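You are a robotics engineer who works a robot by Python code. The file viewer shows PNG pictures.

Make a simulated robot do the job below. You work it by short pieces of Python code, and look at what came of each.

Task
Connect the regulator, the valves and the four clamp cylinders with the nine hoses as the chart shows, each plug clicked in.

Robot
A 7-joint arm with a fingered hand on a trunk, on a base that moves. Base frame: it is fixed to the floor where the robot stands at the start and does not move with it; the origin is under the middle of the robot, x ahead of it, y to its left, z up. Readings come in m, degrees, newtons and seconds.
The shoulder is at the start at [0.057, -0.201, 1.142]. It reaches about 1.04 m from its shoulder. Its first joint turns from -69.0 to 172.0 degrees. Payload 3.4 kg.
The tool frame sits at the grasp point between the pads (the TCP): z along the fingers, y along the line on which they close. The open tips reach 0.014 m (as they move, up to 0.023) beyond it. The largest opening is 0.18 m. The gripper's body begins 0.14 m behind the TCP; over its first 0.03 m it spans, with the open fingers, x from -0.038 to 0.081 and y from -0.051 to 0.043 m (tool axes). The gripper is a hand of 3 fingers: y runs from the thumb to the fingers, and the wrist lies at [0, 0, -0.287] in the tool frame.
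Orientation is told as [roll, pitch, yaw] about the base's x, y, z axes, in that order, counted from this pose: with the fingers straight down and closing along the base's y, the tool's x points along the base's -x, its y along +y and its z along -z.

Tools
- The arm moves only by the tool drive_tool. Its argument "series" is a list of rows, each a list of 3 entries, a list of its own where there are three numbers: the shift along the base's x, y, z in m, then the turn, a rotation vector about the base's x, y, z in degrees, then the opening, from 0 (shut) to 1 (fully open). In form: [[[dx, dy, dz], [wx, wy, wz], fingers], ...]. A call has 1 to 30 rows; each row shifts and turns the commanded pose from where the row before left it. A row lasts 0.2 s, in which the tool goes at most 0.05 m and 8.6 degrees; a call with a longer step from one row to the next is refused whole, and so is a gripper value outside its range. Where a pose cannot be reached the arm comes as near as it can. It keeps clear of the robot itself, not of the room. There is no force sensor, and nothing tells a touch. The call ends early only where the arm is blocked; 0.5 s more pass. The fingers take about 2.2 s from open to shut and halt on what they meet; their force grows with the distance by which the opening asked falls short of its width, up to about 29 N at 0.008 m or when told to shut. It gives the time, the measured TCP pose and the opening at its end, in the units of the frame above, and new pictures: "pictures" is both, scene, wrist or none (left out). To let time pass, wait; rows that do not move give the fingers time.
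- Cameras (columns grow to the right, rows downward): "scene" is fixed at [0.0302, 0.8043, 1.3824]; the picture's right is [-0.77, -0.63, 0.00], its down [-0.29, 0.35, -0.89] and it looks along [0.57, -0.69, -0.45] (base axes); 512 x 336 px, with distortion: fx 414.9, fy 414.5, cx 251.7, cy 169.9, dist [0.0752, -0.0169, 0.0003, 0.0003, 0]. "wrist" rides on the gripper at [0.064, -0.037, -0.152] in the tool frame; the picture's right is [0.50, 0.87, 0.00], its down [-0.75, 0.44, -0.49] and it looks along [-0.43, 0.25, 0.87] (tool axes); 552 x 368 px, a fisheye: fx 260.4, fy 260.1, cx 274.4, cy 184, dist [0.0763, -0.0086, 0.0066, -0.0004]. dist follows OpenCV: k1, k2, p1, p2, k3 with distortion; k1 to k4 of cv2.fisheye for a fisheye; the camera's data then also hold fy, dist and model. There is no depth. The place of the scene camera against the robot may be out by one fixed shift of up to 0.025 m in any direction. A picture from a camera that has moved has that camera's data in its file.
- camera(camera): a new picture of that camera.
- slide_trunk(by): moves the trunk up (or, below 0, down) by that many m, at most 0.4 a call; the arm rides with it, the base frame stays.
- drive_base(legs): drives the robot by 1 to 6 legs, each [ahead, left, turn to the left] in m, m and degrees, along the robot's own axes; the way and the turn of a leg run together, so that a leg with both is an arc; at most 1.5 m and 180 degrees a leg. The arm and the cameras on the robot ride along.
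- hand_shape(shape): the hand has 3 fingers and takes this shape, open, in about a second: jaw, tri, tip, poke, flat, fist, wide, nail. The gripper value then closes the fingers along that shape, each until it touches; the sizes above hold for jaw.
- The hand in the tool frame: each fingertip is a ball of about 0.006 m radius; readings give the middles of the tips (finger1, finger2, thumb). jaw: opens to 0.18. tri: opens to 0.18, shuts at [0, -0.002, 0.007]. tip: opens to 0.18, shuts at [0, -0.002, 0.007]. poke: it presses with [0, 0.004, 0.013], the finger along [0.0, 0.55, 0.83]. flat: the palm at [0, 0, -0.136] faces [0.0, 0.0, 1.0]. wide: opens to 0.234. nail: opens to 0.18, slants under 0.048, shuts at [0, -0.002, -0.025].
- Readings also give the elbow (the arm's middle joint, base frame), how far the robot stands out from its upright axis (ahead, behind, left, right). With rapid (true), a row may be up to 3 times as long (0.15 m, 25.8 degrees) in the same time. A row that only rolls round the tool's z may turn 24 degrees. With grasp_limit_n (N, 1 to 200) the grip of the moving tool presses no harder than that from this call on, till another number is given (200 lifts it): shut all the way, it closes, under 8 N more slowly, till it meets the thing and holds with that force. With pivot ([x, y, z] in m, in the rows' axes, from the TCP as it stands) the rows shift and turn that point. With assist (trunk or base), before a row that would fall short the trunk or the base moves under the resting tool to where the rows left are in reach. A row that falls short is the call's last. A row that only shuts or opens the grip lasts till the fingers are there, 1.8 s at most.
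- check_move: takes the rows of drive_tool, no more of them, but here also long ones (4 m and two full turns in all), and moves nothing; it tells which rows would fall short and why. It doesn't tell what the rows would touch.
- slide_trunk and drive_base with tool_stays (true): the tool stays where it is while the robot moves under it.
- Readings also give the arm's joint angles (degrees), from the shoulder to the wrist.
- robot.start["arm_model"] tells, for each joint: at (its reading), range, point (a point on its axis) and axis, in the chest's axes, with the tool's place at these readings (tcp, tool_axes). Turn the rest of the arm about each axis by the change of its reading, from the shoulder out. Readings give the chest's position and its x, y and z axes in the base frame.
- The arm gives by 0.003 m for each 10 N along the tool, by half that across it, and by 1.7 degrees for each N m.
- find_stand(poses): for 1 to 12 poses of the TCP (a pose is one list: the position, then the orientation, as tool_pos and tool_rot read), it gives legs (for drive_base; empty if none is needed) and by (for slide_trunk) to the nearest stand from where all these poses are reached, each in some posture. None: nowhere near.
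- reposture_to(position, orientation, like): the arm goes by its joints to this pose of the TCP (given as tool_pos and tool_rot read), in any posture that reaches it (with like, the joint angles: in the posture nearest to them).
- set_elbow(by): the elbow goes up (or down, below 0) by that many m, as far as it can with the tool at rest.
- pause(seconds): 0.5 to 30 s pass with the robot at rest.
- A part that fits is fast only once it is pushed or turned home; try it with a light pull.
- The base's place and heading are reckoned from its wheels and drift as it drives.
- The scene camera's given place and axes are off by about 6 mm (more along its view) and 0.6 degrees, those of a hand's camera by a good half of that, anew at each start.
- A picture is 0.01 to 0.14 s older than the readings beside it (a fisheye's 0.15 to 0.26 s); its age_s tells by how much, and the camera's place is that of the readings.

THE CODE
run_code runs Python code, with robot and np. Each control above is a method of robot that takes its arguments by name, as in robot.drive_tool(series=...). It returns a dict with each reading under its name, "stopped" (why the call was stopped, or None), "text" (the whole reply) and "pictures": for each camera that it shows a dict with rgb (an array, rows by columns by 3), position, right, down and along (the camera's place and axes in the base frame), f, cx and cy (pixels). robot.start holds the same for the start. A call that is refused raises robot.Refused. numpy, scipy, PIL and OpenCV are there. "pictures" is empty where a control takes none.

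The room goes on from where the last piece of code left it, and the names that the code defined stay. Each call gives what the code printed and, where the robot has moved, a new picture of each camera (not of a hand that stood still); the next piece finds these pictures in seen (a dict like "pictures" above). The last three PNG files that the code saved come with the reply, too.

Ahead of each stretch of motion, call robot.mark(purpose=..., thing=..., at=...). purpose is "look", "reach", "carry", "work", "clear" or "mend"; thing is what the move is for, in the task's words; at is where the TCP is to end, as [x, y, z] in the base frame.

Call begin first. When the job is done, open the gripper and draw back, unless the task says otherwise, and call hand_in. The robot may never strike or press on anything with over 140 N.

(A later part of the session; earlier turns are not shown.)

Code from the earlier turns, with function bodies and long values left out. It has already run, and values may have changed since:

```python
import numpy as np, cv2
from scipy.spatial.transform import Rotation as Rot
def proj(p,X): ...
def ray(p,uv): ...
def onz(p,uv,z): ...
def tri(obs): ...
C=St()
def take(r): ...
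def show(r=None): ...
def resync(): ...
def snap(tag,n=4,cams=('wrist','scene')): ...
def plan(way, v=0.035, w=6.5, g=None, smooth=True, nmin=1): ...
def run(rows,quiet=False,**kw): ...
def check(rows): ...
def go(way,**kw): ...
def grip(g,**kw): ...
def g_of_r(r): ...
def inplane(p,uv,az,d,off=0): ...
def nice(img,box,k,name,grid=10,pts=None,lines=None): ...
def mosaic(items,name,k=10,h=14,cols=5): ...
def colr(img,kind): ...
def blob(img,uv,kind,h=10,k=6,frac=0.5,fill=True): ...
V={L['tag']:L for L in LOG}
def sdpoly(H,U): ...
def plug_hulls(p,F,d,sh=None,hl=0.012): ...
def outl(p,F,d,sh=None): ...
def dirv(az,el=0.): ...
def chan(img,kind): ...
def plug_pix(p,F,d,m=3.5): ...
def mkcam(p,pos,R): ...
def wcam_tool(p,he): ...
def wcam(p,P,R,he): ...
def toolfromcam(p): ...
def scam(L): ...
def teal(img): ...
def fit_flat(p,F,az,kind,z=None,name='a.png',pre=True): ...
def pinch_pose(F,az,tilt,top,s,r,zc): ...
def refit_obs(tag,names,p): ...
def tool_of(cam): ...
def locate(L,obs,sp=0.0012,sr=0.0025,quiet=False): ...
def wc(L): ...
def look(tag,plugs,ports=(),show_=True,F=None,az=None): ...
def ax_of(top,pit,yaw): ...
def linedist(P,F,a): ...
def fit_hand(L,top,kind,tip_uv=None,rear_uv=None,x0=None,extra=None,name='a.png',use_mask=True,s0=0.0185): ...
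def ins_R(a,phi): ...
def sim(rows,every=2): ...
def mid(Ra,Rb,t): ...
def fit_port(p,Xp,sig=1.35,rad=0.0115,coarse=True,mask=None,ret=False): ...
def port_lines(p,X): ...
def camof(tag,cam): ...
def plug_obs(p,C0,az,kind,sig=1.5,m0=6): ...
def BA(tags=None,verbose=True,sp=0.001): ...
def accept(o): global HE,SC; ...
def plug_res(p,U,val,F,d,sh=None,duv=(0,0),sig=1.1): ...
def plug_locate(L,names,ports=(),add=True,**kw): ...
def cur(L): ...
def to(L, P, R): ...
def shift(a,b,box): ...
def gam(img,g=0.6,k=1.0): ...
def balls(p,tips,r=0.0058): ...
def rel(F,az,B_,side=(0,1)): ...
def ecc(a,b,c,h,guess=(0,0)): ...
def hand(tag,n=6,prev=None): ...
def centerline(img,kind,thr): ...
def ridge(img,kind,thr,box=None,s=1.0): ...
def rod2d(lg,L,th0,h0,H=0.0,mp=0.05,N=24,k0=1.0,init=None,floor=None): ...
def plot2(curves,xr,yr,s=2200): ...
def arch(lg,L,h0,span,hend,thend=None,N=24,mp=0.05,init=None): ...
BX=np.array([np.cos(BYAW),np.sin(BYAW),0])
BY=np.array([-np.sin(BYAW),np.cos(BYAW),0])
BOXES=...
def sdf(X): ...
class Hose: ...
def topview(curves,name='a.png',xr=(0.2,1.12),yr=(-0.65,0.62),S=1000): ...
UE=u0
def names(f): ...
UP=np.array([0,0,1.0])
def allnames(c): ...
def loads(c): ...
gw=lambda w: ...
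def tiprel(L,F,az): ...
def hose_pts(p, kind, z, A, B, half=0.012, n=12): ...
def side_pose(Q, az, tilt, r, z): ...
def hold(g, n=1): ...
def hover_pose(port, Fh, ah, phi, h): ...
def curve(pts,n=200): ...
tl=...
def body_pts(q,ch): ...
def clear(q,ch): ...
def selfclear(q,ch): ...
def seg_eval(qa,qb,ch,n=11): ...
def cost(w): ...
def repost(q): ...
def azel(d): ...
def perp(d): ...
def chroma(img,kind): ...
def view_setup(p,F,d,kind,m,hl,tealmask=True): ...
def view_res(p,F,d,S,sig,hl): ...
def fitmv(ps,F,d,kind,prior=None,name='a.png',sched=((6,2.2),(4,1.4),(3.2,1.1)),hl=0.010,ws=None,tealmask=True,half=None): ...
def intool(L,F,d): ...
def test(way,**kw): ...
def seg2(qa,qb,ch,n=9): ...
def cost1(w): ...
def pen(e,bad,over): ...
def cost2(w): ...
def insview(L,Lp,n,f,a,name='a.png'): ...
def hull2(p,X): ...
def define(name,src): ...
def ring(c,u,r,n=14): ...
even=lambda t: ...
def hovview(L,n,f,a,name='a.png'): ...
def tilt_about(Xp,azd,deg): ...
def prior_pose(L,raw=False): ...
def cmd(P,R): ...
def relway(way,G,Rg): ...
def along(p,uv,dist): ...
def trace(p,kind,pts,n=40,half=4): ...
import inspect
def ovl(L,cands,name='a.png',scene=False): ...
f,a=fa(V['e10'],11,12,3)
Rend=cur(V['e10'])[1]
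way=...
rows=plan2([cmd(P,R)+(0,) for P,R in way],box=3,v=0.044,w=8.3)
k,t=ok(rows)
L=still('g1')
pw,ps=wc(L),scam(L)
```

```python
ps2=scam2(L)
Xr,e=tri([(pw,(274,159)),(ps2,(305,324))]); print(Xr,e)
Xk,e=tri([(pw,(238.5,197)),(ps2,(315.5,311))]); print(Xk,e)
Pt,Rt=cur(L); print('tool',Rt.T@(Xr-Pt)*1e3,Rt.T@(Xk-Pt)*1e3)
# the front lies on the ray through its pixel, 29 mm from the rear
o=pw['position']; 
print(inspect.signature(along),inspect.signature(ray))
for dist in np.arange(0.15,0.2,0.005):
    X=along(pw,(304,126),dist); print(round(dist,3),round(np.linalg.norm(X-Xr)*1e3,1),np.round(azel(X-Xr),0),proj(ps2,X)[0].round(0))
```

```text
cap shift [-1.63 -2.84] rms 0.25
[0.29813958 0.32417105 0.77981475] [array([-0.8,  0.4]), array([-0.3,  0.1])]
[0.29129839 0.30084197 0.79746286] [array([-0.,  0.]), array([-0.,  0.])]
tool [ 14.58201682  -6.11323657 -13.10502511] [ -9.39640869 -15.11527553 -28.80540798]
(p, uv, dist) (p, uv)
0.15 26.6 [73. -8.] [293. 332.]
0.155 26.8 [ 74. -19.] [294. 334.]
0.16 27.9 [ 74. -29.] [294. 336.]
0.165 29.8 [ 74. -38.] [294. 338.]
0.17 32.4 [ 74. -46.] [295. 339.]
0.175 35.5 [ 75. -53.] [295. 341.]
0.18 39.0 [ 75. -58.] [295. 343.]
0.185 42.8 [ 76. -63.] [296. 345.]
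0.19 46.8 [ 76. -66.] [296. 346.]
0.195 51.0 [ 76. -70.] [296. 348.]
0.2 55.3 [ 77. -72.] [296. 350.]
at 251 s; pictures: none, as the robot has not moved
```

```python
d0=dirv(74,-35); F0=Xr+d0*0.029
Fg,dg=fit2([pw],F0,d0,'b',prior=lambda F,d:(F-d*0.029-Xr)/0.002)
z=dirv(88,-62); Rn=frame_top(z,dirv(178,0)); print('thumb',azel(-Rn[:,1]))
dn=dirv(76,-45); Fn=Xr-UP*0.003+dn*0.029
Pn=encl_pose(Fn,dn,Rn,0.018); print(Pn,Pt,fclear(Pn,Rn,0.033))
rows=plan([cmd(Pn,Rn)+(g_of_r(0.033),)],v=0.012,w=5); testrows(rows,2); print(ok(rows))
```

```text
F [0.3046 0.3435 0.7605] az,el [ 73.6 -48.2] sd [0.1 0.3 1.2] [0.3 1. ] rad/off [0.09 0.   0.  ] cost 65
thumb (np.float64(178.0), np.float64(-3.975693351829396e-16))
[0.29991479 0.32866847 0.77477573] [0.29833964 0.30946229 0.76548433] 0.029324528112152644
2 [0.3  0.31 0.76] [  57.   16. -106.  112.   62.  -72.  107.] e 0.0 0.0 dq 5 clear -0.012
4 [0.3  0.31 0.77] [  54.   21. -107.  117.   50.  -66.  108.] e 0.0 0.0 dq 6 clear -0.005
6 [0.3  0.32 0.77] [  50.   26. -108.  121.   37.  -60.  109.] e 0.0 0.0 dq 6 clear 0.001
8 [0.3  0.32 0.77] [  47.   29. -108.  122.   27.  -55.  108.] e 0.0 0.0 dq 3 clear 0.006
(True, 'every row is in reach\nfingertips at the last pose, as now bent (base frame): [[0.312, 0.341, 0.774], [0.31, 0.308, 0.756], [0.276, 0.326, 0.765]]')
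at 251 s; pictures: scene, wrist, a.png
```

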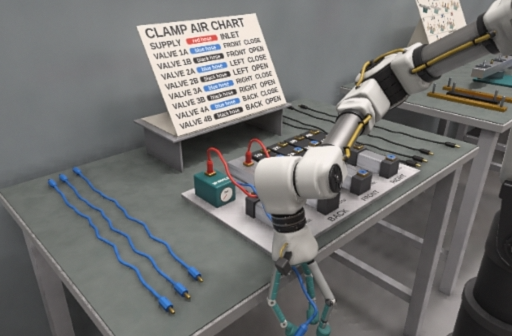

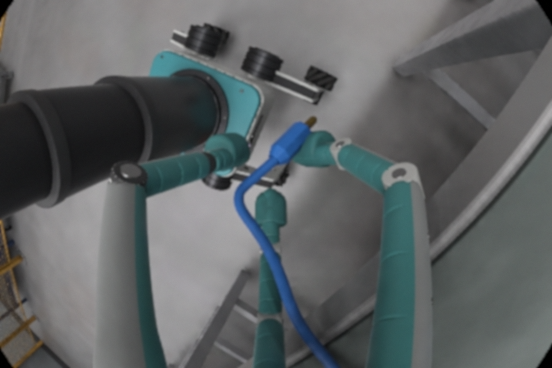

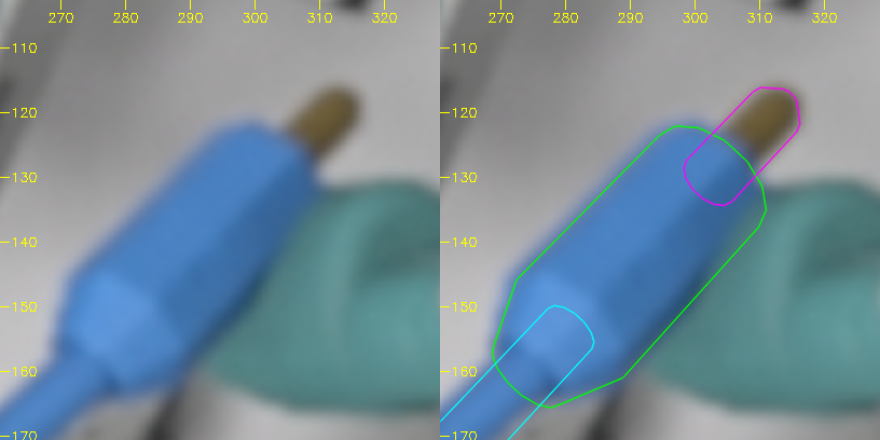

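```python
dn=dirv(72,-50); Fn=Fg+np.array([0,0.002,-0.001])
z=dirv(90,-66); Rn=frame_top(z,dirv(178,0))
Pn=encl_pose(Fn,dn,Rn,0.017); Pc,Rc=to(L,Pn,Rn) if 'P' in L else cmd(Pn,Rn)
robot.mark(purpose='mend',thing='blue hose plug',at=Pc.round(3).tolist())
mv([(Pc,Rc,g_of_r(0.029))],v=0.008,w=5)
L=still('g2'); pw=wc(L); ps2=scam2(L)
F2,d2=fit2([pw,ps2],Fn,dn,'b',off=[0.02,0.6],sched=((7,2.5),(4,1.4),(2.8,0.95))); intool(L,F2,d2)
```

```text
t 253.8 stopped None pos [0.3011, 0.3254, 0.7739] rot [-1.2, 24.3, -92.3] w 0.0456 | err mm [-0.2  0.1 -2.4] deg [ 0.33  0.34 -0.23]
   q [49.7, 25.8, -109.5, 121.5, 31.2, -59.1, 110.8] elbow [0.3142, -0.1494, 1.1003] tip r [28.4 29.7 29.9] z [7.5 7.8 6.8]
cap shift [-1.5  -3.46] rms 0.28
F [0.3153 0.3352 0.7054] az,el [  1.  -78.5] sd [2.  0.6 9.5] [2.  1.9] rad/off [-0.42 -0.   -0.   -0.    0.49 -0.34] cost 126
in tool: s 64.5 off [-0.8  1.7] alpha 26.6 dir 151
at 254 s; pictures: scene, wrist, a.png
```

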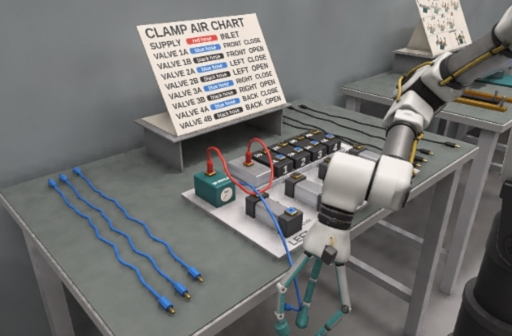

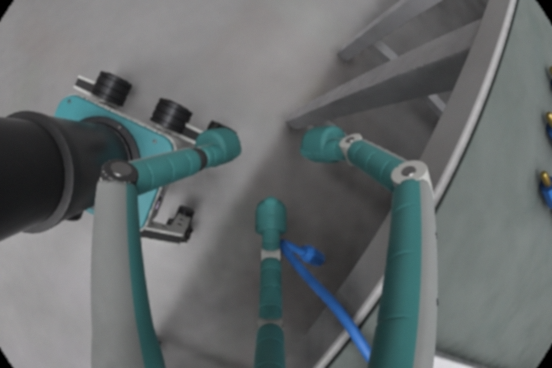

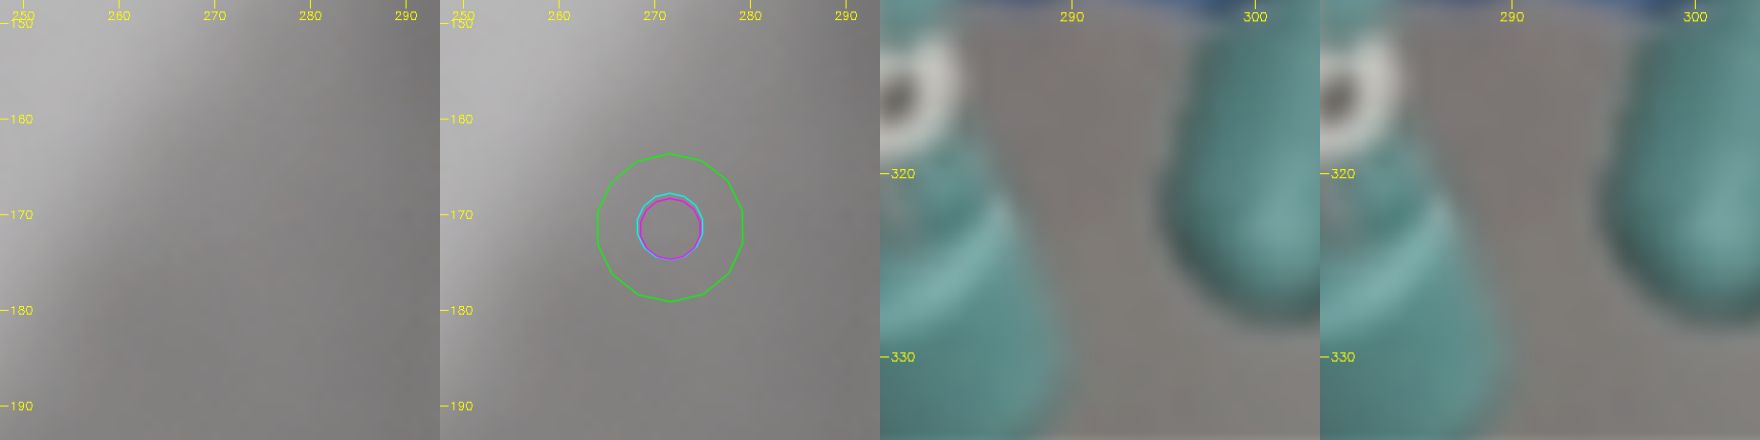

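```python
nice(gam(pw['rgb'],0.7,1.2),(250,210,380,368),6,'a.png',10)
nice(gam(ps2['rgb'],0.8,1.1),(190,125,350,336),5,'b.png',10)
nice(gam(ps2['rgb'],0.8,1.1),(265,265,325,330),14,'c.png',10)
```

```text
at 254 s; pictures: a.png, b.png, c.png
```

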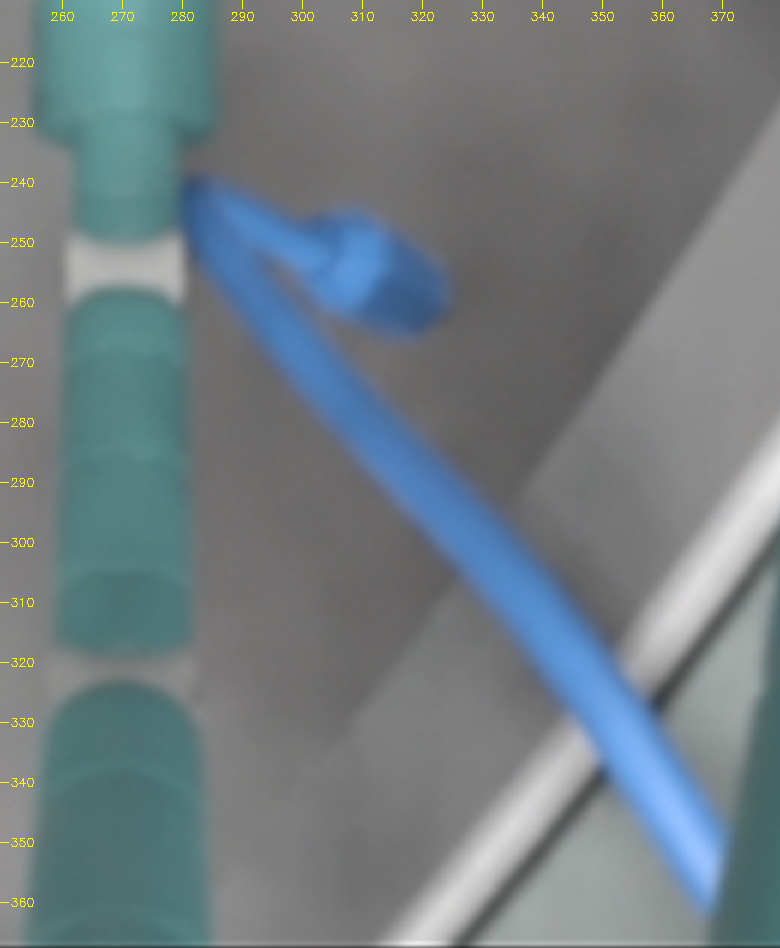

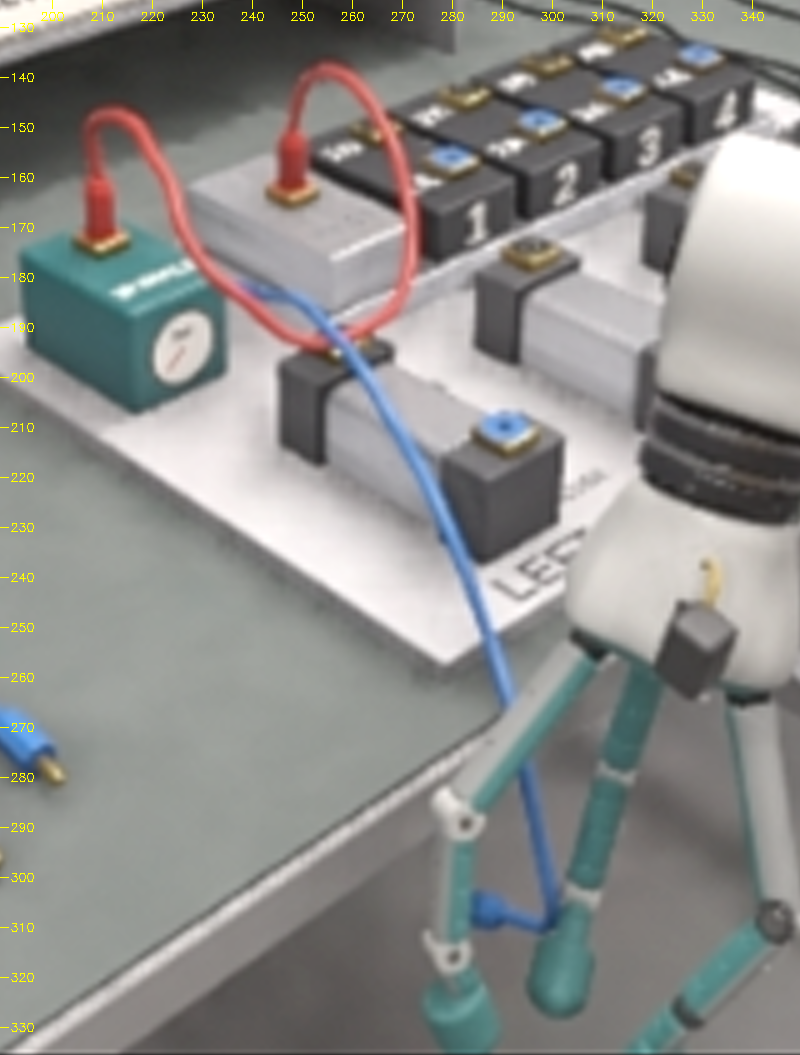

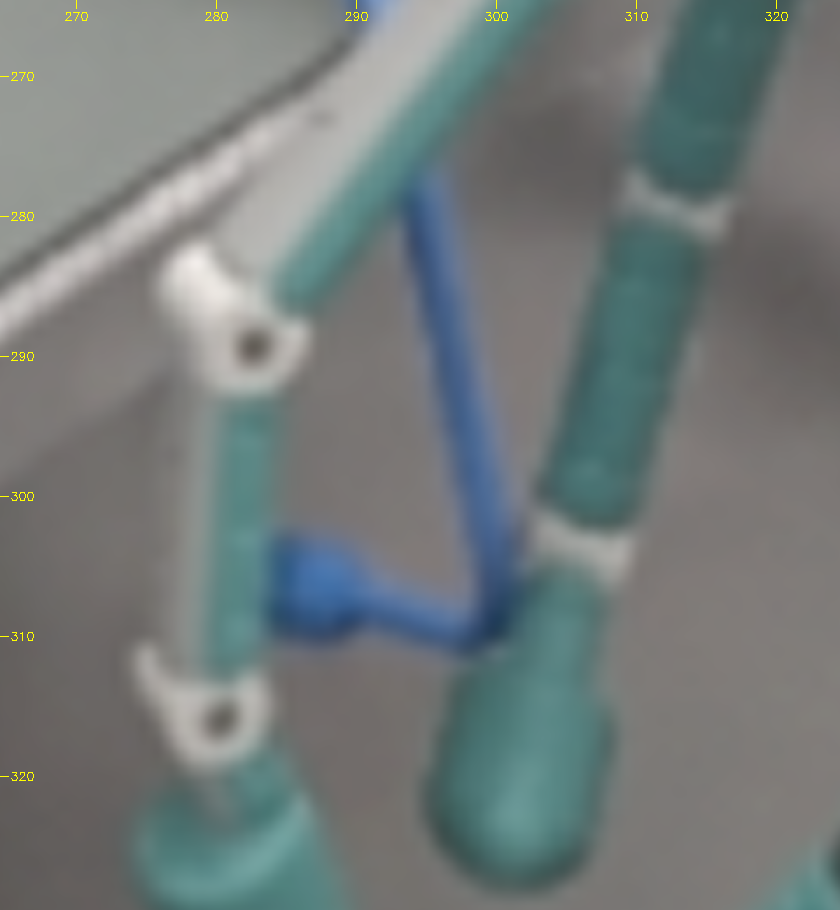

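```python
Xr,e=tri([(pw,(302.5,251.5)),(ps2,(290,307.3))]); print(Xr,e)
Xk,e=tri([(pw,(283,243)),(ps2,(299.3,309))]); print(Xk,e, azel(Xr-Xk),np.linalg.norm(Xr-Xk))
for dist in np.arange(0.2,0.25,0.005):
    X=along(pw,(316,258),dist); print(round(dist,3),round(np.linalg.norm(X-Xr)*1e3,1),np.round(azel(X-Xr),0),proj(ps2,X)[0].round(0))
print(onz(pw,(352,330),0.848),onz(ps2,(291.5,268),0.848))
```

```text
[0.3560467  0.28627341 0.75204165] [array([-1.7, -0.7]), array([-0.6, -0.5])]
[0.33252887 0.2902131  0.76586887] [array([-1.7, -0.5]), array([-0.6, -0.4])] (np.float64(-9.509837015431762), np.float64(-30.108000353337474)) 0.027564501345356672
0.2 21.9 [44. 75.] [287. 299.]
0.205 18.3 [25. 67.] [286. 300.]
0.21 15.5 [12. 54.] [285. 300.]
0.215 13.9 [ 4. 36.] [285. 301.]
0.22 14.1 [-1. 16.] [284. 302.]
0.225 15.9 [-5. -1.] [283. 303.]
0.23 18.9 [ -7. -14.] [282. 303.]
0.235 22.6 [-10. -23.] [282. 304.]
0.24 26.7 [-11. -30.] [281. 305.]
0.245 31.1 [-13. -34.] [280. 305.]
[[0.35771197 0.2799124  0.848     ]] [[0.35715558 0.28508208 0.848     ]]
at 254 s; pictures: none, as the robot has not moved
```

```python
d0=dirv(-10,-31); F0=Xr+d0*0.029
F2,d2=fit2([pw,ps2],F0,d0,'b',off=[0.02,0.6],prior=lambda F,d:(F-d*0.029-Xr)/0.002)
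Rg=frame_top(dirv(-10,-38),-UP); Pg=encl_pose(F2,d2,Rg,0.014); print(Pg,fclear(Pg,Rg,0.024))
Pp=Pg-d2*0.052
way=[cmd(Pp,Rg)+(g_of_r(0.027),)]
rows=plan(way,v=0.02,w=6.5); testrows(rows,2); print(ok(rows))
P_,R_,G_=poses_of(rows); print([round(fclear(P+[0,0.0076,0],R,0.028),3) for P,R in zip(P_,R_)])
```

```text
F [0.3809 0.2814 0.7377] az,el [-12.3 -30.7] sd [0.6 0.3 1.2] [0.7 1.6] rad/off [0.1  0.   0.   0.02 0.41 0.44] cost 38
[0.36405171 0.28483113 0.74882089] -0.008870179289565622
2 [0.3  0.32 0.78] [  48.   23. -111.  123.   21.  -69.  117.] e 0.1 0.0 dq 7 clear 0.012
4 [0.31 0.31 0.78] [  45.   18. -115.  122.   10.  -82.  123.] e 0.0 0.0 dq 6 clear 0.021
6 [0.31 0.3  0.77] [  42.   13. -119.  118.    1.  -94.  127.] e 0.0 0.0 dq 6 clear 0.024
8 [0.32 0.3  0.77] [  39.    7. -123.  111.   -5. -105.  130.] e 0.0 0.0 dq 5 clear 0.025
10 [0.32 0.29 0.77] [  36.    2. -127.  103.   -9. -114.  132.] e 0.0 0.0 dq 5 clear 0.026
11 [0.32 0.29 0.77] [  34.    2. -126.  100.  -12. -115.  130.] e 0.1 0.0 dq 3 clear 0.024
(False, "would fall short: row 10, 11 (row 10: the arm would meet the robot's body; short by 0.004 m and 6.0 degrees; another posture of the arm reaches the last pose; with assist the robot looks for a place from which the rows are in reach)\nfingertips at the last pose, as now bent (base frame): [[0.338, 0.309, 0.779], [0.331, 0.259, 0.779], [0.307, 0.289, 0.744]]")
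[0.029, 0.031, 0.036, 0.038, 0.038, 0.039, 0.04, 0.041, 0.039, 0.038, 0.036, 0.034]
at 254 s; pictures: scene, wrist, a.png
```

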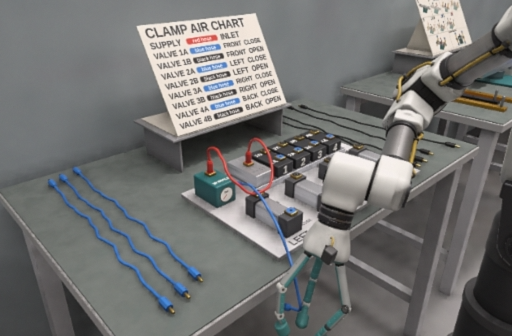

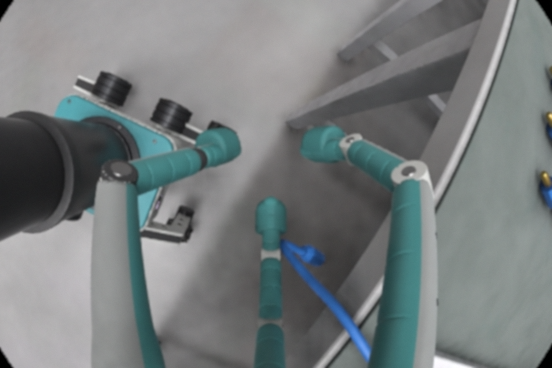

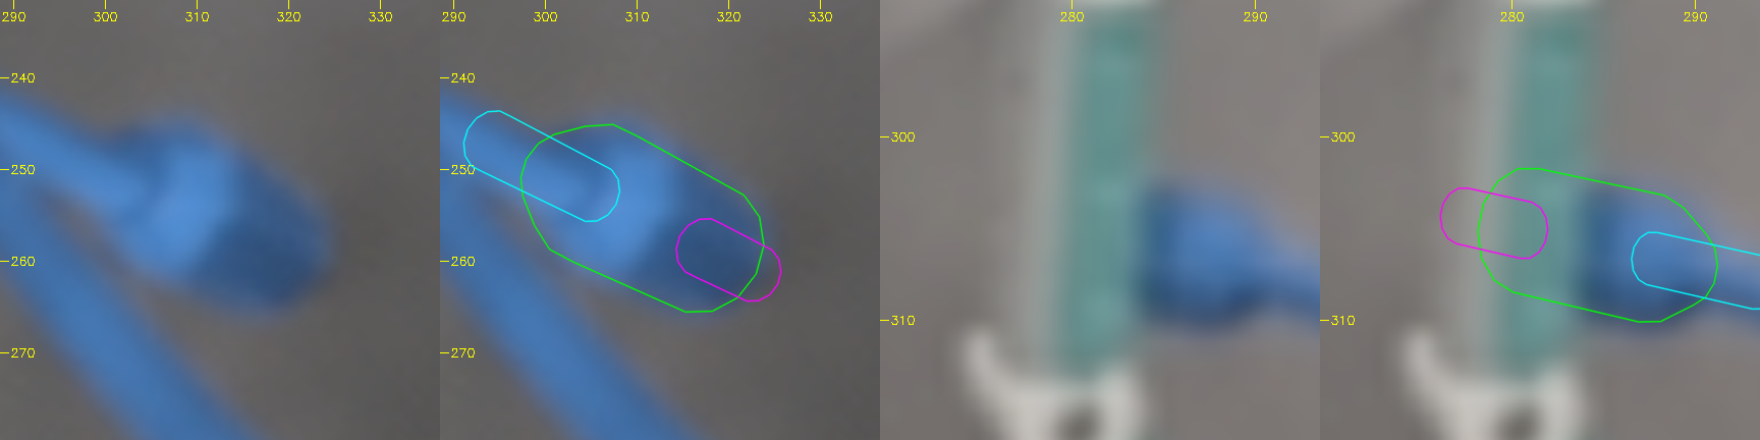

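```python
print(len(BOXES)); 
for c,h in BOXES[:2]+BOXES[17:]: print(c.round(3),h.round(3),round(c@BX-h[0],4))
A=fing_pts(Pg,Rg,0.024); dd=sdf(A[:,:3])[0]-A[:,3]; i=dd.argmin(); print(i,A[i].round(3),A[i,:3]@BX)
nice(gam(ps2['rgb'],0.7,1.2),(190,200,400,336),6,'a.png',10,lines=[(proj(ps2,np.array([BX*(UE+u)+BY*v+UP*z for v in np.linspace(0.1,0.55,20)])),c) for u,z,c in ((0,0.845,(255,0,0)),(0,0.80,(0,255,0)),(0,0.77,(0,255,255)))])
```

```text
17
[ 0.683 -0.03   0.698] [0.347 0.581 0.147] 0.3344
[ 1.126 -0.088  1.05 ] [0.1  1.   0.55] 1.0275
0 [0.38  0.303 0.754 0.006] 0.33725195846373407
at 254 s; pictures: a.png
```

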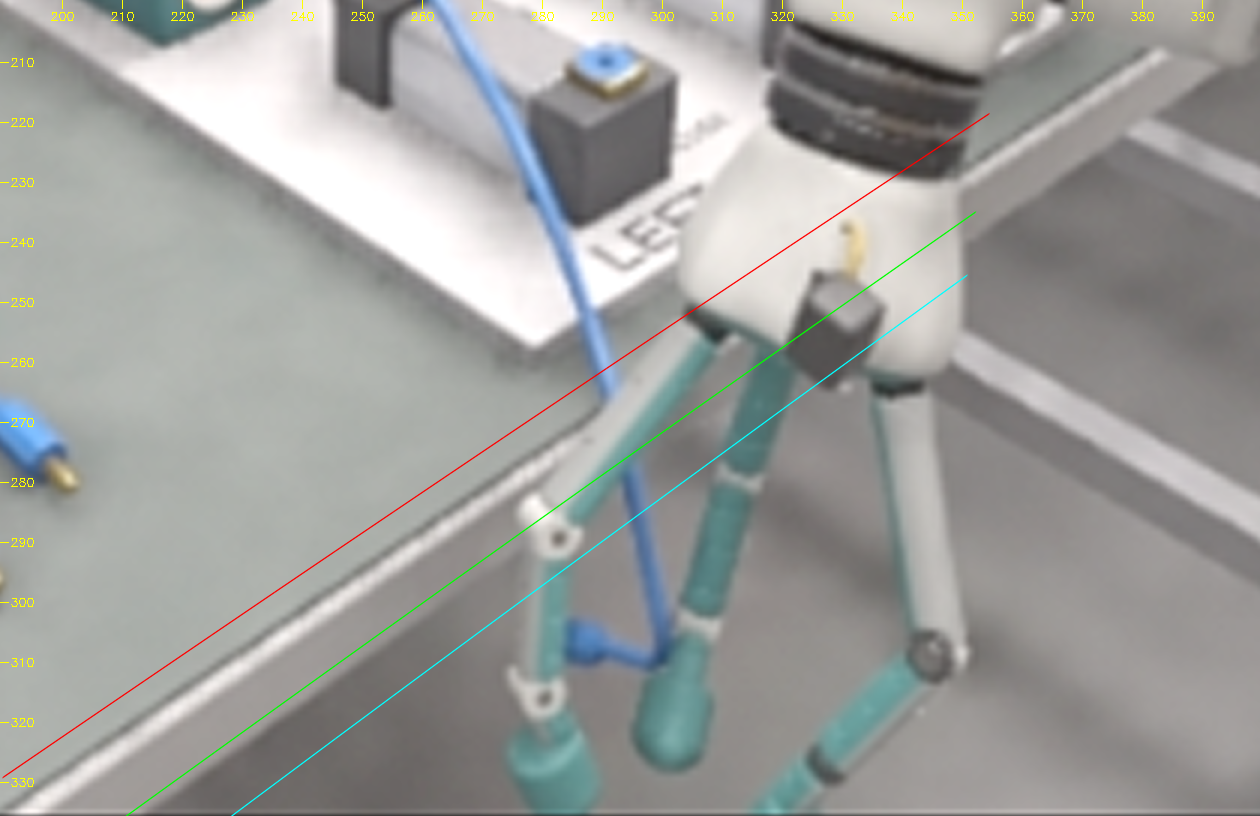

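```python
def plane_uz(p,uvs):
    out=[]
    for uv in uvs:
        X=onz(p,uv,0.845)[0]; X2=onz(p,uv,0.80)[0]; out.append((round(X@BX,4),round(X2@BX,4),round(X@BY,3)))
    return out
print('wrist dark',plane_uz(pw,[(327,366),(345,345),(372,308)]))
print('wrist white outer',plane_uz(pw,[(313,366),(340,338),(370,295)]))
print('wrist frame low',plane_uz(pw,[(310,333),(345,283),(375,238)]))
for nm,p in (('shifted',ps2),('raw',scam(L))):
    print(nm,'dark',plane_uz(p,[(200,329),(260,288),(385,207)]))
    print(nm,'white outer',plane_uz(p,[(200,333),(260,291.5),(385,209.5)]))
    print(nm,'frame low',plane_uz(p,[(215,334),(270,297),(380,221)]))
nice(gam(pw['rgb'],0.7,1.2),(270,0,552,368),3,'a.png',20,lines=[(proj(pw,np.array([BX*(UE+u)+BY*v+UP*z for v in np.linspace(0.28,0.6,20)])),c) for u,z,c in ((0,0.845,(255,0,0)),(0,0.80,(0,255,0)))])
```

```text
wrist dark [(np.float64(0.3233), np.float64(0.3693), np.float64(0.298)), (np.float64(0.3236), np.float64(0.3698), np.float64(0.314)), (np.float64(0.323), np.float64(0.3689), np.float64(0.339))]
wrist white outer [(np.float64(0.3152), np.float64(0.3576), np.float64(0.295)), (np.float64(0.3175), np.float64(0.3609), np.float64(0.317)), (np.float64(0.3164), np.float64(0.3593), np.float64(0.344))]
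wrist frame low [(np.float64(0.2996), np.float64(0.335), np.float64(0.313)), (np.float64(0.2988), np.float64(0.3338), np.float64(0.344)), (np.float64(0.299), np.float64(0.334), np.float64(0.369))]
shifted dark [(np.float64(0.3228), np.float64(0.3564), np.float64(0.538)), (np.float64(0.3219), np.float64(0.3554), np.float64(0.407)), (np.float64(0.3128), np.float64(0.3456), np.float64(0.007))]
shifted white outer [(np.float64(0.3167), np.float64(0.3498), np.float64(0.543)), (np.float64(0.3158), np.float64(0.3488), np.float64(0.413)), (np.float64(0.3071), np.float64(0.3394), np.float64(0.017))]
shifted frame low [(np.float64(0.2992), np.float64(0.3308), np.float64(0.527)), (np.float64(0.2948), np.float64(0.326), np.float64(0.409)), (np.float64(0.2898), np.float64(0.3206), np.float64(0.067))]
raw dark [(np.float64(0.3299), np.float64(0.3641), np.float64(0.536)), (np.float64(0.3298), np.float64(0.364), np.float64(0.403)), (np.float64(0.3232), np.float64(0.3569), np.float64(-0.004))]
raw white outer [(np.float64(0.3236), np.float64(0.3573), np.float64(0.541)), (np.float64(0.3236), np.float64(0.3573), np.float64(0.409)), (np.float64(0.3173), np.float64(0.3505), np.float64(0.006))]
raw frame low [(np.float64(0.3059), np.float64(0.3381), np.float64(0.525)), (np.float64(0.3022), np.float64(0.3341), np.float64(0.406)), (np.float64(0.2993), np.float64(0.331), np.float64(0.057))]
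at 254 s; pictures: a.png
```

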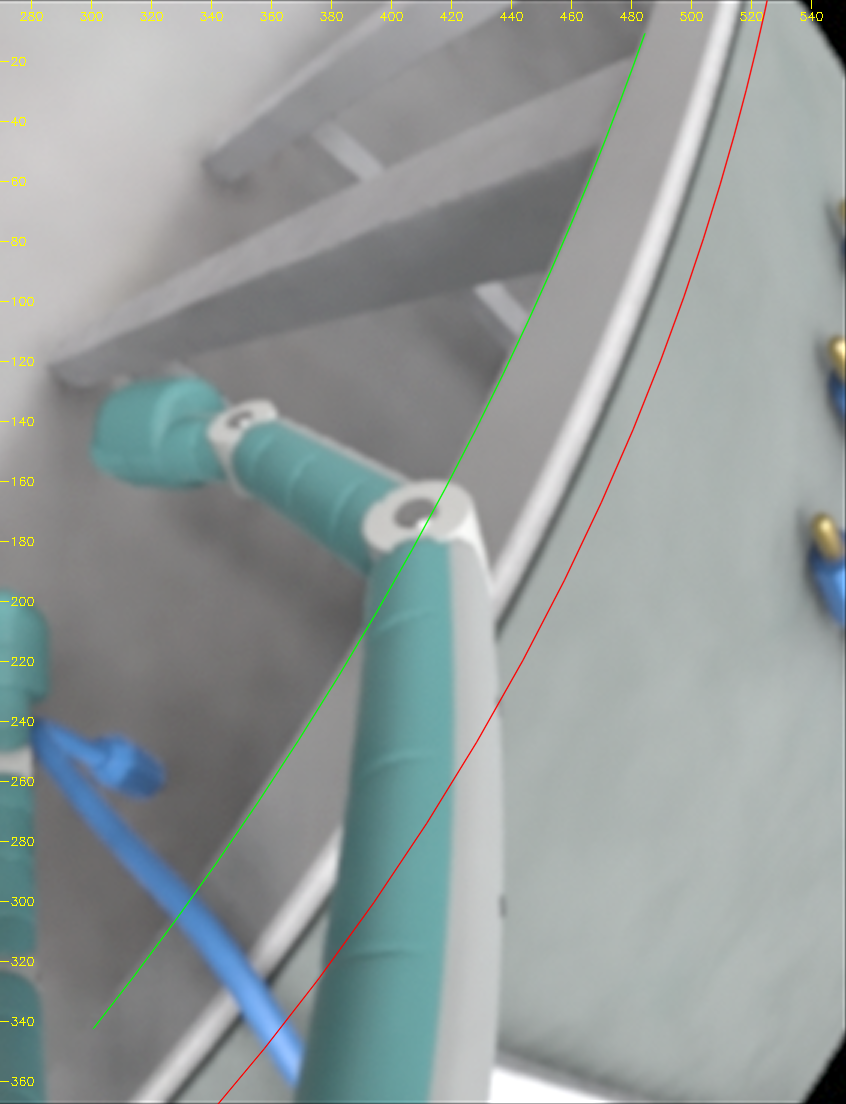

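```python
BOX0=BOXES[0]
def ubox(u0,u1,z0,z1): return (BX*(u0+u1)/2+BY*(BOX0[0]@BY)+UP*(z0+z1)/2,np.array([(u1-u0)/2,0.581,(z1-z0)/2]))
BOXES[0]=ubox(0.319,1.03,0.812,0.845); BOXES.append(ubox(0.332,1.03,0.785,0.82)); UE=0.321
d2=dirv(-12,-35); F2=Xr+d2*0.029
for az in (-40,-25,-10,10):
  for el in (-40,-48,-56):
    z=dirv(az,el); Rg=frame_top(z,-BX*1.0-UP*0.8); Pg=encl_pose(F2,d2,Rg,0.014); Pp=Pg-d2*0.048
    rows=plan([cmd(Pp,Rg)+(0.22,),cmd(Pg,Rg)+(0.2,)],v=0.02,w=6.5)
    k,t=ok(rows); print(az,el,'mis %.0f'%np.degrees(np.arccos(z@d2)),'clear %.0f'%(1e3*fclear(Pg,Rg,0.022)),k,'' if k else t[18:100])
```

```text
-40 -40 mis 23 clear -1 True 
-40 -48 mis 24 clear -7 True 
-40 -56 mis 28 clear -10 True 
-25 -40 mis 11 clear 2 True 
-25 -48 mis 16 clear -4 True 
-25 -56 mis 23 clear -7 True 
-10 -40 mis 5 clear 3 True 
-10 -48 mis 13 clear -2 True 
-10 -56 mis 21 clear -5 True 
10 -40 mis 18 clear 2 False row 8, 9 (row 8: the arm would meet the robot's body; short by 0.006 m and 6.0 deg
10 -48 mis 21 clear -4 True 
10 -56 mis 26 clear -7 True
at 254 s; pictures: scene, wrist
```

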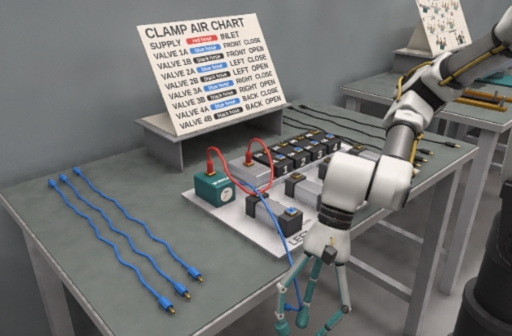

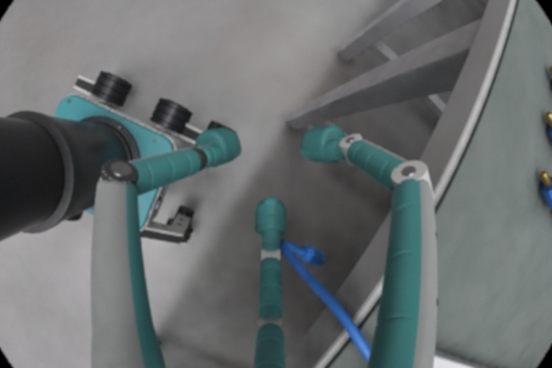

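```python
BOXES[-1]=ubox(0.333,1.03,0.80,0.82); BOXES.append(ubox(0.344,1.03,0.785,0.82)); BOXES.append(ubox(0.355,1.03,0.77,0.82))
for az in (-28,-20,-12):
  for el in (-32,-38,-44):
    z=dirv(az,el); Rg=frame_top(z,-BX*1.0-UP*0.8); Pg=encl_pose(F2,d2,Rg,0.014); Pp=Pg-d2*0.048
    rows=plan([cmd(Pp,Rg)+(0.22,),cmd(Pg,Rg)+(0.2,)],v=0.02,w=6.5)
    k,t=ok(rows); print(az,el,'mis %.0f'%np.degrees(np.arccos(z@d2)),'clear %.0f'%(1e3*fclear(Pg,Rg,0.021)),k,'' if k else t[18:100])
```

```text
-28 -32 mis 14 clear 15 True 
-28 -38 mis 13 clear 11 True 
-28 -44 mis 15 clear 5 True 
-20 -32 mis 7 clear 17 False row 11 (row 11: joint 3, 6 at its end (1 is at the shoulder); short by 0.003 m and
-20 -38 mis 7 clear 12 True 
-20 -44 mis 11 clear 7 True 
-12 -32 mis 3 clear 18 False row 9, 10 (row 9: the arm would meet the robot's body; short by 0.004 m and 6.0 de
-12 -38 mis 3 clear 13 True 
-12 -44 mis 9 clear 7 True
at 254 s; pictures: scene, wrist
```

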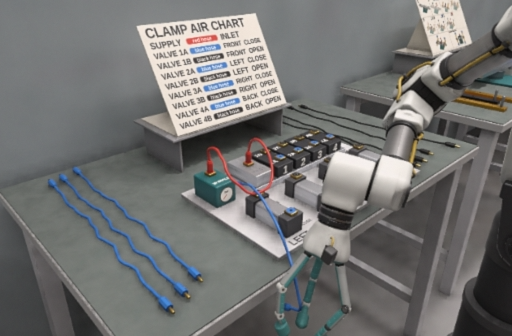

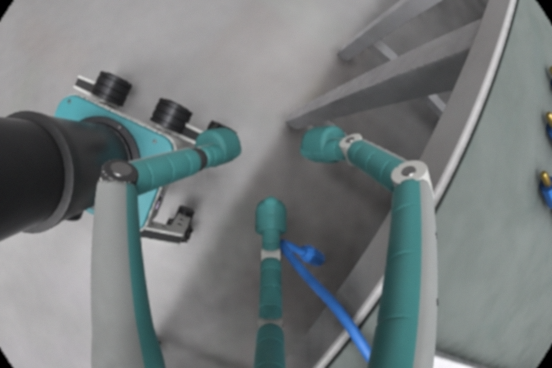

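```python
define('pathclear','''
def polypts(X,n=12): X=np.array(X,float); return np.vstack([np.linspace(X[i],X[i+1],n) for i in range(len(X)-1)])
def uncmd(P,R):
    so=SO[C.stand]; Rz=Rot.from_rotvec([0,0,so[2]]).as_matrix(); return Rz@P+[so[0],so[1],ZO[C.stand]],Rz@R
def pathclear(rows,X,rad=0.003):
    P_,R_,G_=poses_of(rows); out=[]
    for P,R,g in zip(P_,R_,G_):
        P,R=uncmd(P,R); r=0.006+0.09*g; A=fing_pts(P,R,r); A[:,3]+=np.tile([0.001,0.003,0.004,0.003]+[0]*14,3)
        out.append((round(1e3*(np.linalg.norm(A[:,None,:3]-X[None],axis=2).min(1)-A[:,3]-rad).min()),round(1e3*fclear(P,R,r))))
    return out
''')
HX=polypts([[0.359,0.282,0.848],Xk,Xr,F2])
Rg=frame_top(dirv(-17,-39),-BX*1.0-UP*0.8); Pg=encl_pose(F2,d2,Rg,0.014); Pp=Pg-d2*0.022
Pt,Rt=cur(L); Rm=Rot.from_matrix(np.array([Rt,Rg])).mean([0.35,0.65]).as_matrix()
way=[cmd(np.array([0.296,0.296,0.778]),Rm)+(0.27,),cmd(Pg-d2*0.05,Rg)+(0.24,),cmd(Pp,Rg)+(0.21,)]
rows=plan(way,v=0.014,w=7); print(pathclear(rows,HX)); print(ok(rows))
```

```text
[(-2, 14), (0, 17), (3, 25), (7, 30), (11, 34), (15, 37), (20, 40), (20, 40), (16, 34), (13, 27), (11, 20), (14, 16), (14, 14)]
(False, "would fall short: row 10 (row 10: the arm would meet the robot's body; short by 0.011 m and 3.0 degrees; another posture of the arm reaches the last pose; with assist the robot looks for a place from which the rows are in reach)\nfingertips at the last pose, as now bent (base frame): [[0.365, 0.304, 0.761], [0.355, 0.254, 0.766], [0.331, 0.282, 0.729]]")
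at 254 s; pictures: scene, wrist
```

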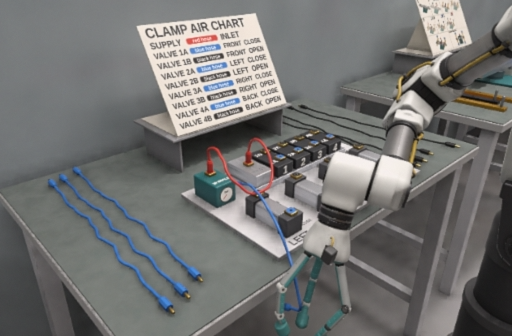

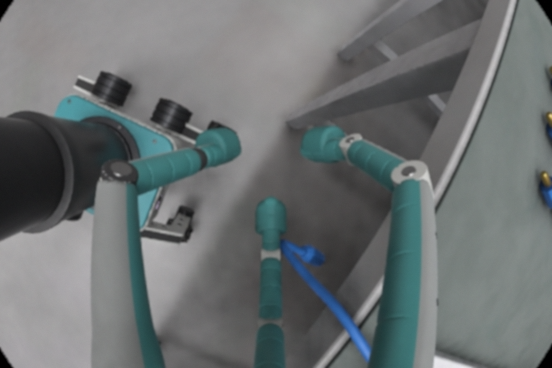

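```python
Rs=frame_top(dirv(-17,-46),-BX*1.0-UP*0.8); Rs2=frame_top(dirv(-17,-42),-BX*1.0-UP*0.8)
way=[cmd(np.array([0.296,0.296,0.778]),Rot.from_matrix(np.array([Rt,Rs])).mean([0.3,0.7]).as_matrix())+(0.27,),cmd(Pg-d2*0.052,Rs)+(0.25,),cmd(Pg-d2*0.035,Rs2)+(0.23,)]
rows=plan(way,v=0.014,w=7); print(pathclear(rows,HX))
robot.mark(purpose='mend',thing='blue hose plug',at=cmd(Pg,Rg)[0].round(3).tolist())
if mv(way,v=0.014,w=7):
    L=still('g3'); pw=wc(L); ps2=scam2(L)
    F3,d3=fit2([pw,ps2],F2,d2,'b',off=[0.02,0.6],sched=((6,2.2),(4,1.4),(2.8,0.95))); intool(L,F3,d3)
```

```text
[(-2, 14), (0, 17), (3, 24), (7, 29), (10, 33), (15, 36), (19, 38), (20, 39), (17, 32), (13, 24), (12, 18), (14, 16)]
t 256.9 stopped None pos [0.334, 0.2837, 0.7645] rot [47.7, -5.4, -101.9] w 0.0413 | err mm [-1.3 -0.4 -0.9] deg [0.14 0.03 0.  ]
   q [31.6, 2.2, -119.3, 97.9, -8.8, -114.2, 122.8] elbow [0.2355, 0.0012, 1.002] tip r [27.8 26.7 26.8] z [7.1 7.2 7.8]
cap shift [-0.69 -2.94] rms 0.22
F [0.3906 0.2691 0.7291] az,el [-35.3 -27. ] sd [2.1 1.6 1.4] [1.6 1.6] rad/off [-0.42 -0.    0.   -0.32 -0.18  0.17] cost 170
in tool: s 66.0 off [14.  -1.4] alpha 21.3 dir 148
at 257 s; pictures: scene, wrist, a.png
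```

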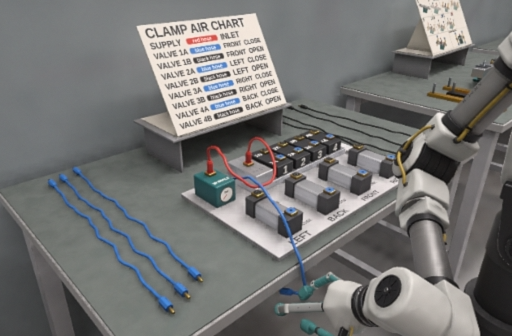

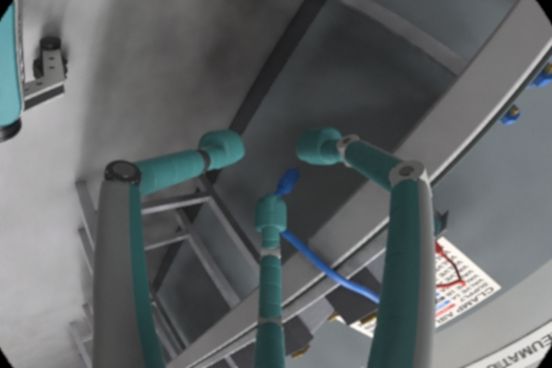

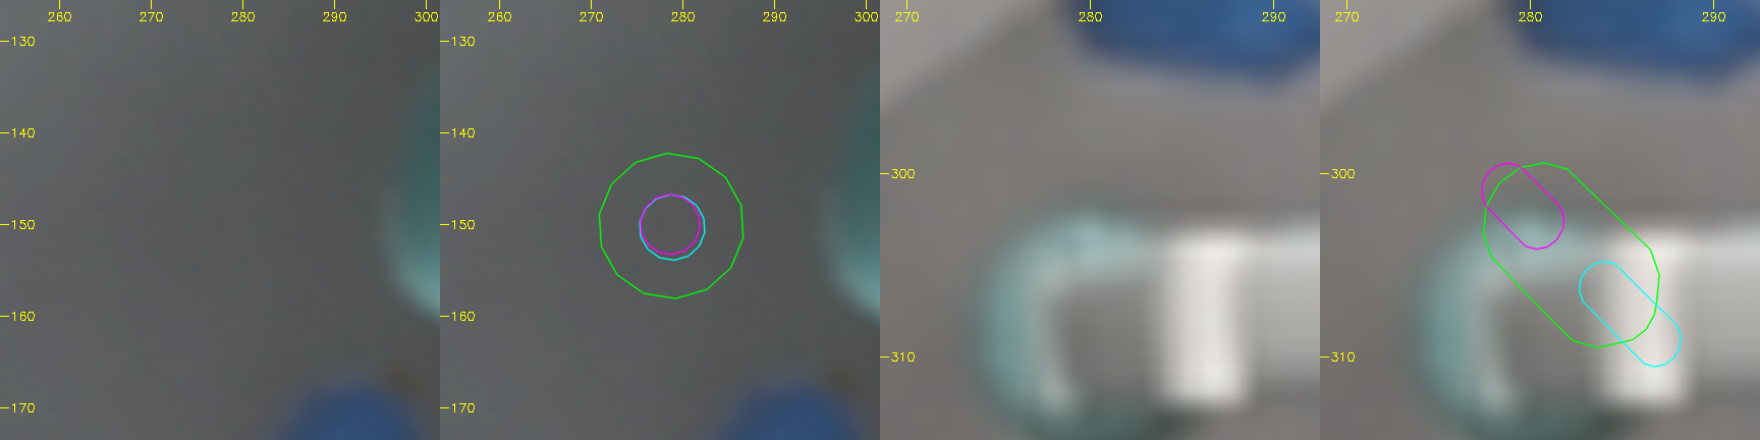

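```python
nice(gam(pw['rgb'],0.6,1.2),(240,140,350,290),7,'b.png',10)
nice(gam(ps2['rgb'],0.8,1.1),(265,250,345,330),12,'c.png',10)
```

```text
at 257 s; pictures: b.png, c.png
```

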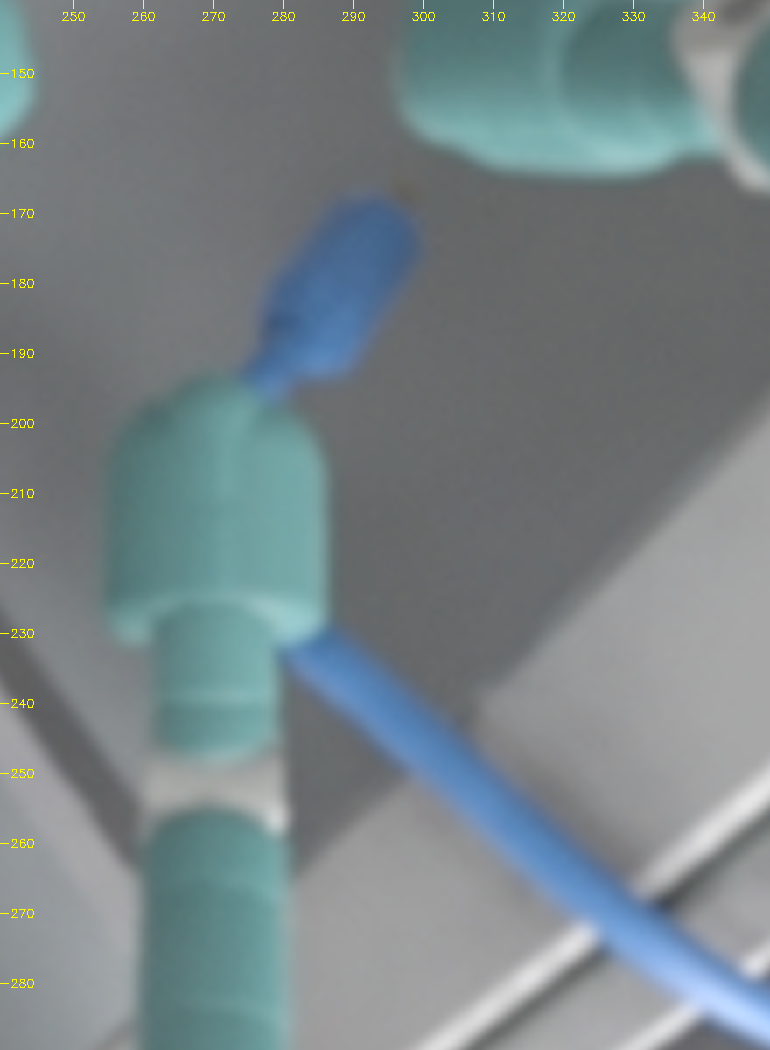

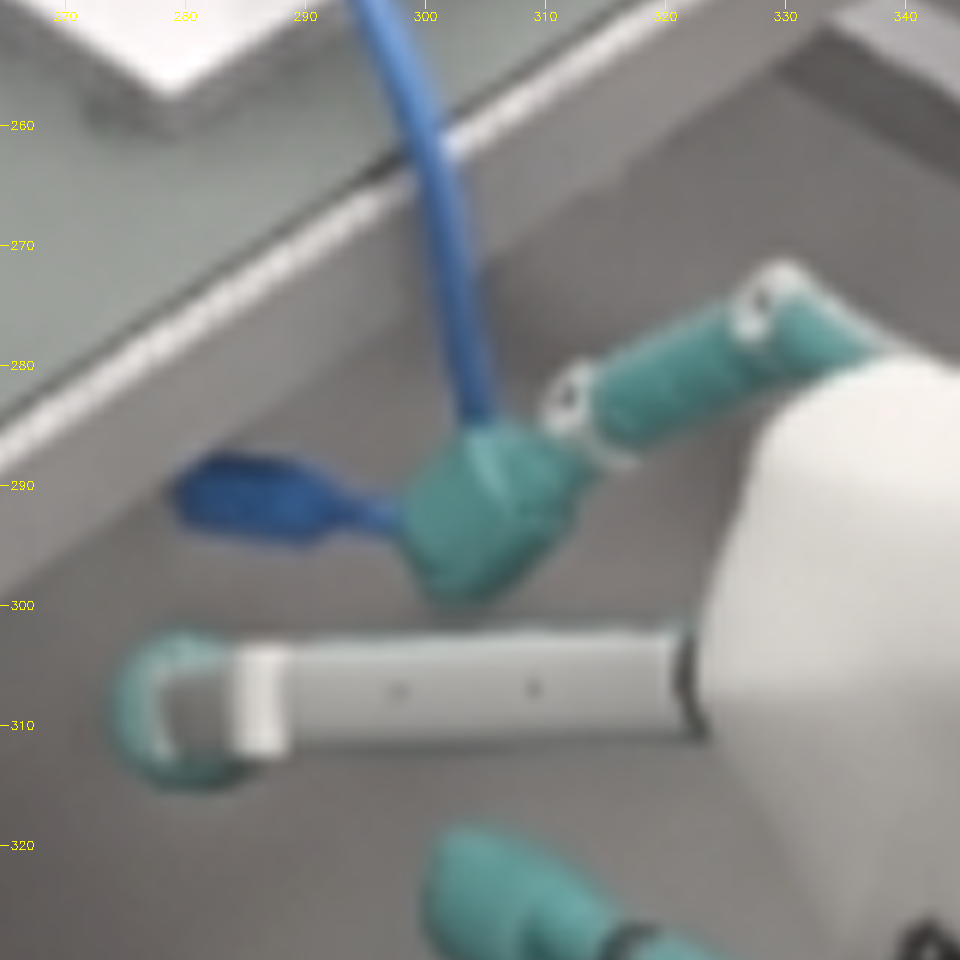

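```python
Xr,e=tri([(pw,(281,190)),(ps2,(293,292))]); print(Xr,e)
Xf,e=tri([(pw,(293,173)),(ps2,(281,290.5))]); print(Xf,e,azel(Xf-Xr),np.linalg.norm(Xf-Xr))
Xe,e=tri([(pw,(328,270)),(ps2,(300,262))]); print(Xe,e,Xe@BX)
d0=(Xf-Xr)/np.linalg.norm(Xf-Xr)
F3,d3=fit2([pw,ps2],Xr+d0*0.029,d0,'b',off=[0.02,0.6]); intool(L,F3,d3)
Pt,Rt=cur(L); print(Pt,(Pt+C.tips@Rt.T).round(3)); print('bend',F3-d3*0.057)
```

```text
[0.36818645 0.25964681 0.76437254] [array([-0. ,  0.1]), array([-0.,  0.])]
[0.39690943 0.25968224 0.75115704] [array([ 0.1, -0.4]), array([ 0.1, -0.1])] (np.float64(0.07067864609183498), np.float64(-24.707226025522587)) 0.03161740074765115
[0.36251608 0.24960977 0.83770923] [array([ 0. , -0.1]), array([ 0., -0.])] 0.3265767089219776
F [0.3933 0.2618 0.7531] az,el [  5.2 -24. ] sd [1.4 1.2 0.7] [3.  1.5] rad/off [ 0.09 -0.    0.   -0.02 -0.16  0.  ] cost 10
in tool: s 54.4 off [-31.8  14.7] alpha 25.8 dir 45
[0.33534094 0.29065632 0.76646127] [[0.354 0.312 0.769]
 [0.345 0.266 0.774]
 [0.323 0.29  0.742]]
bend [0.34139925 0.25706865 0.77624207]
at 257 s; pictures: a.png
```

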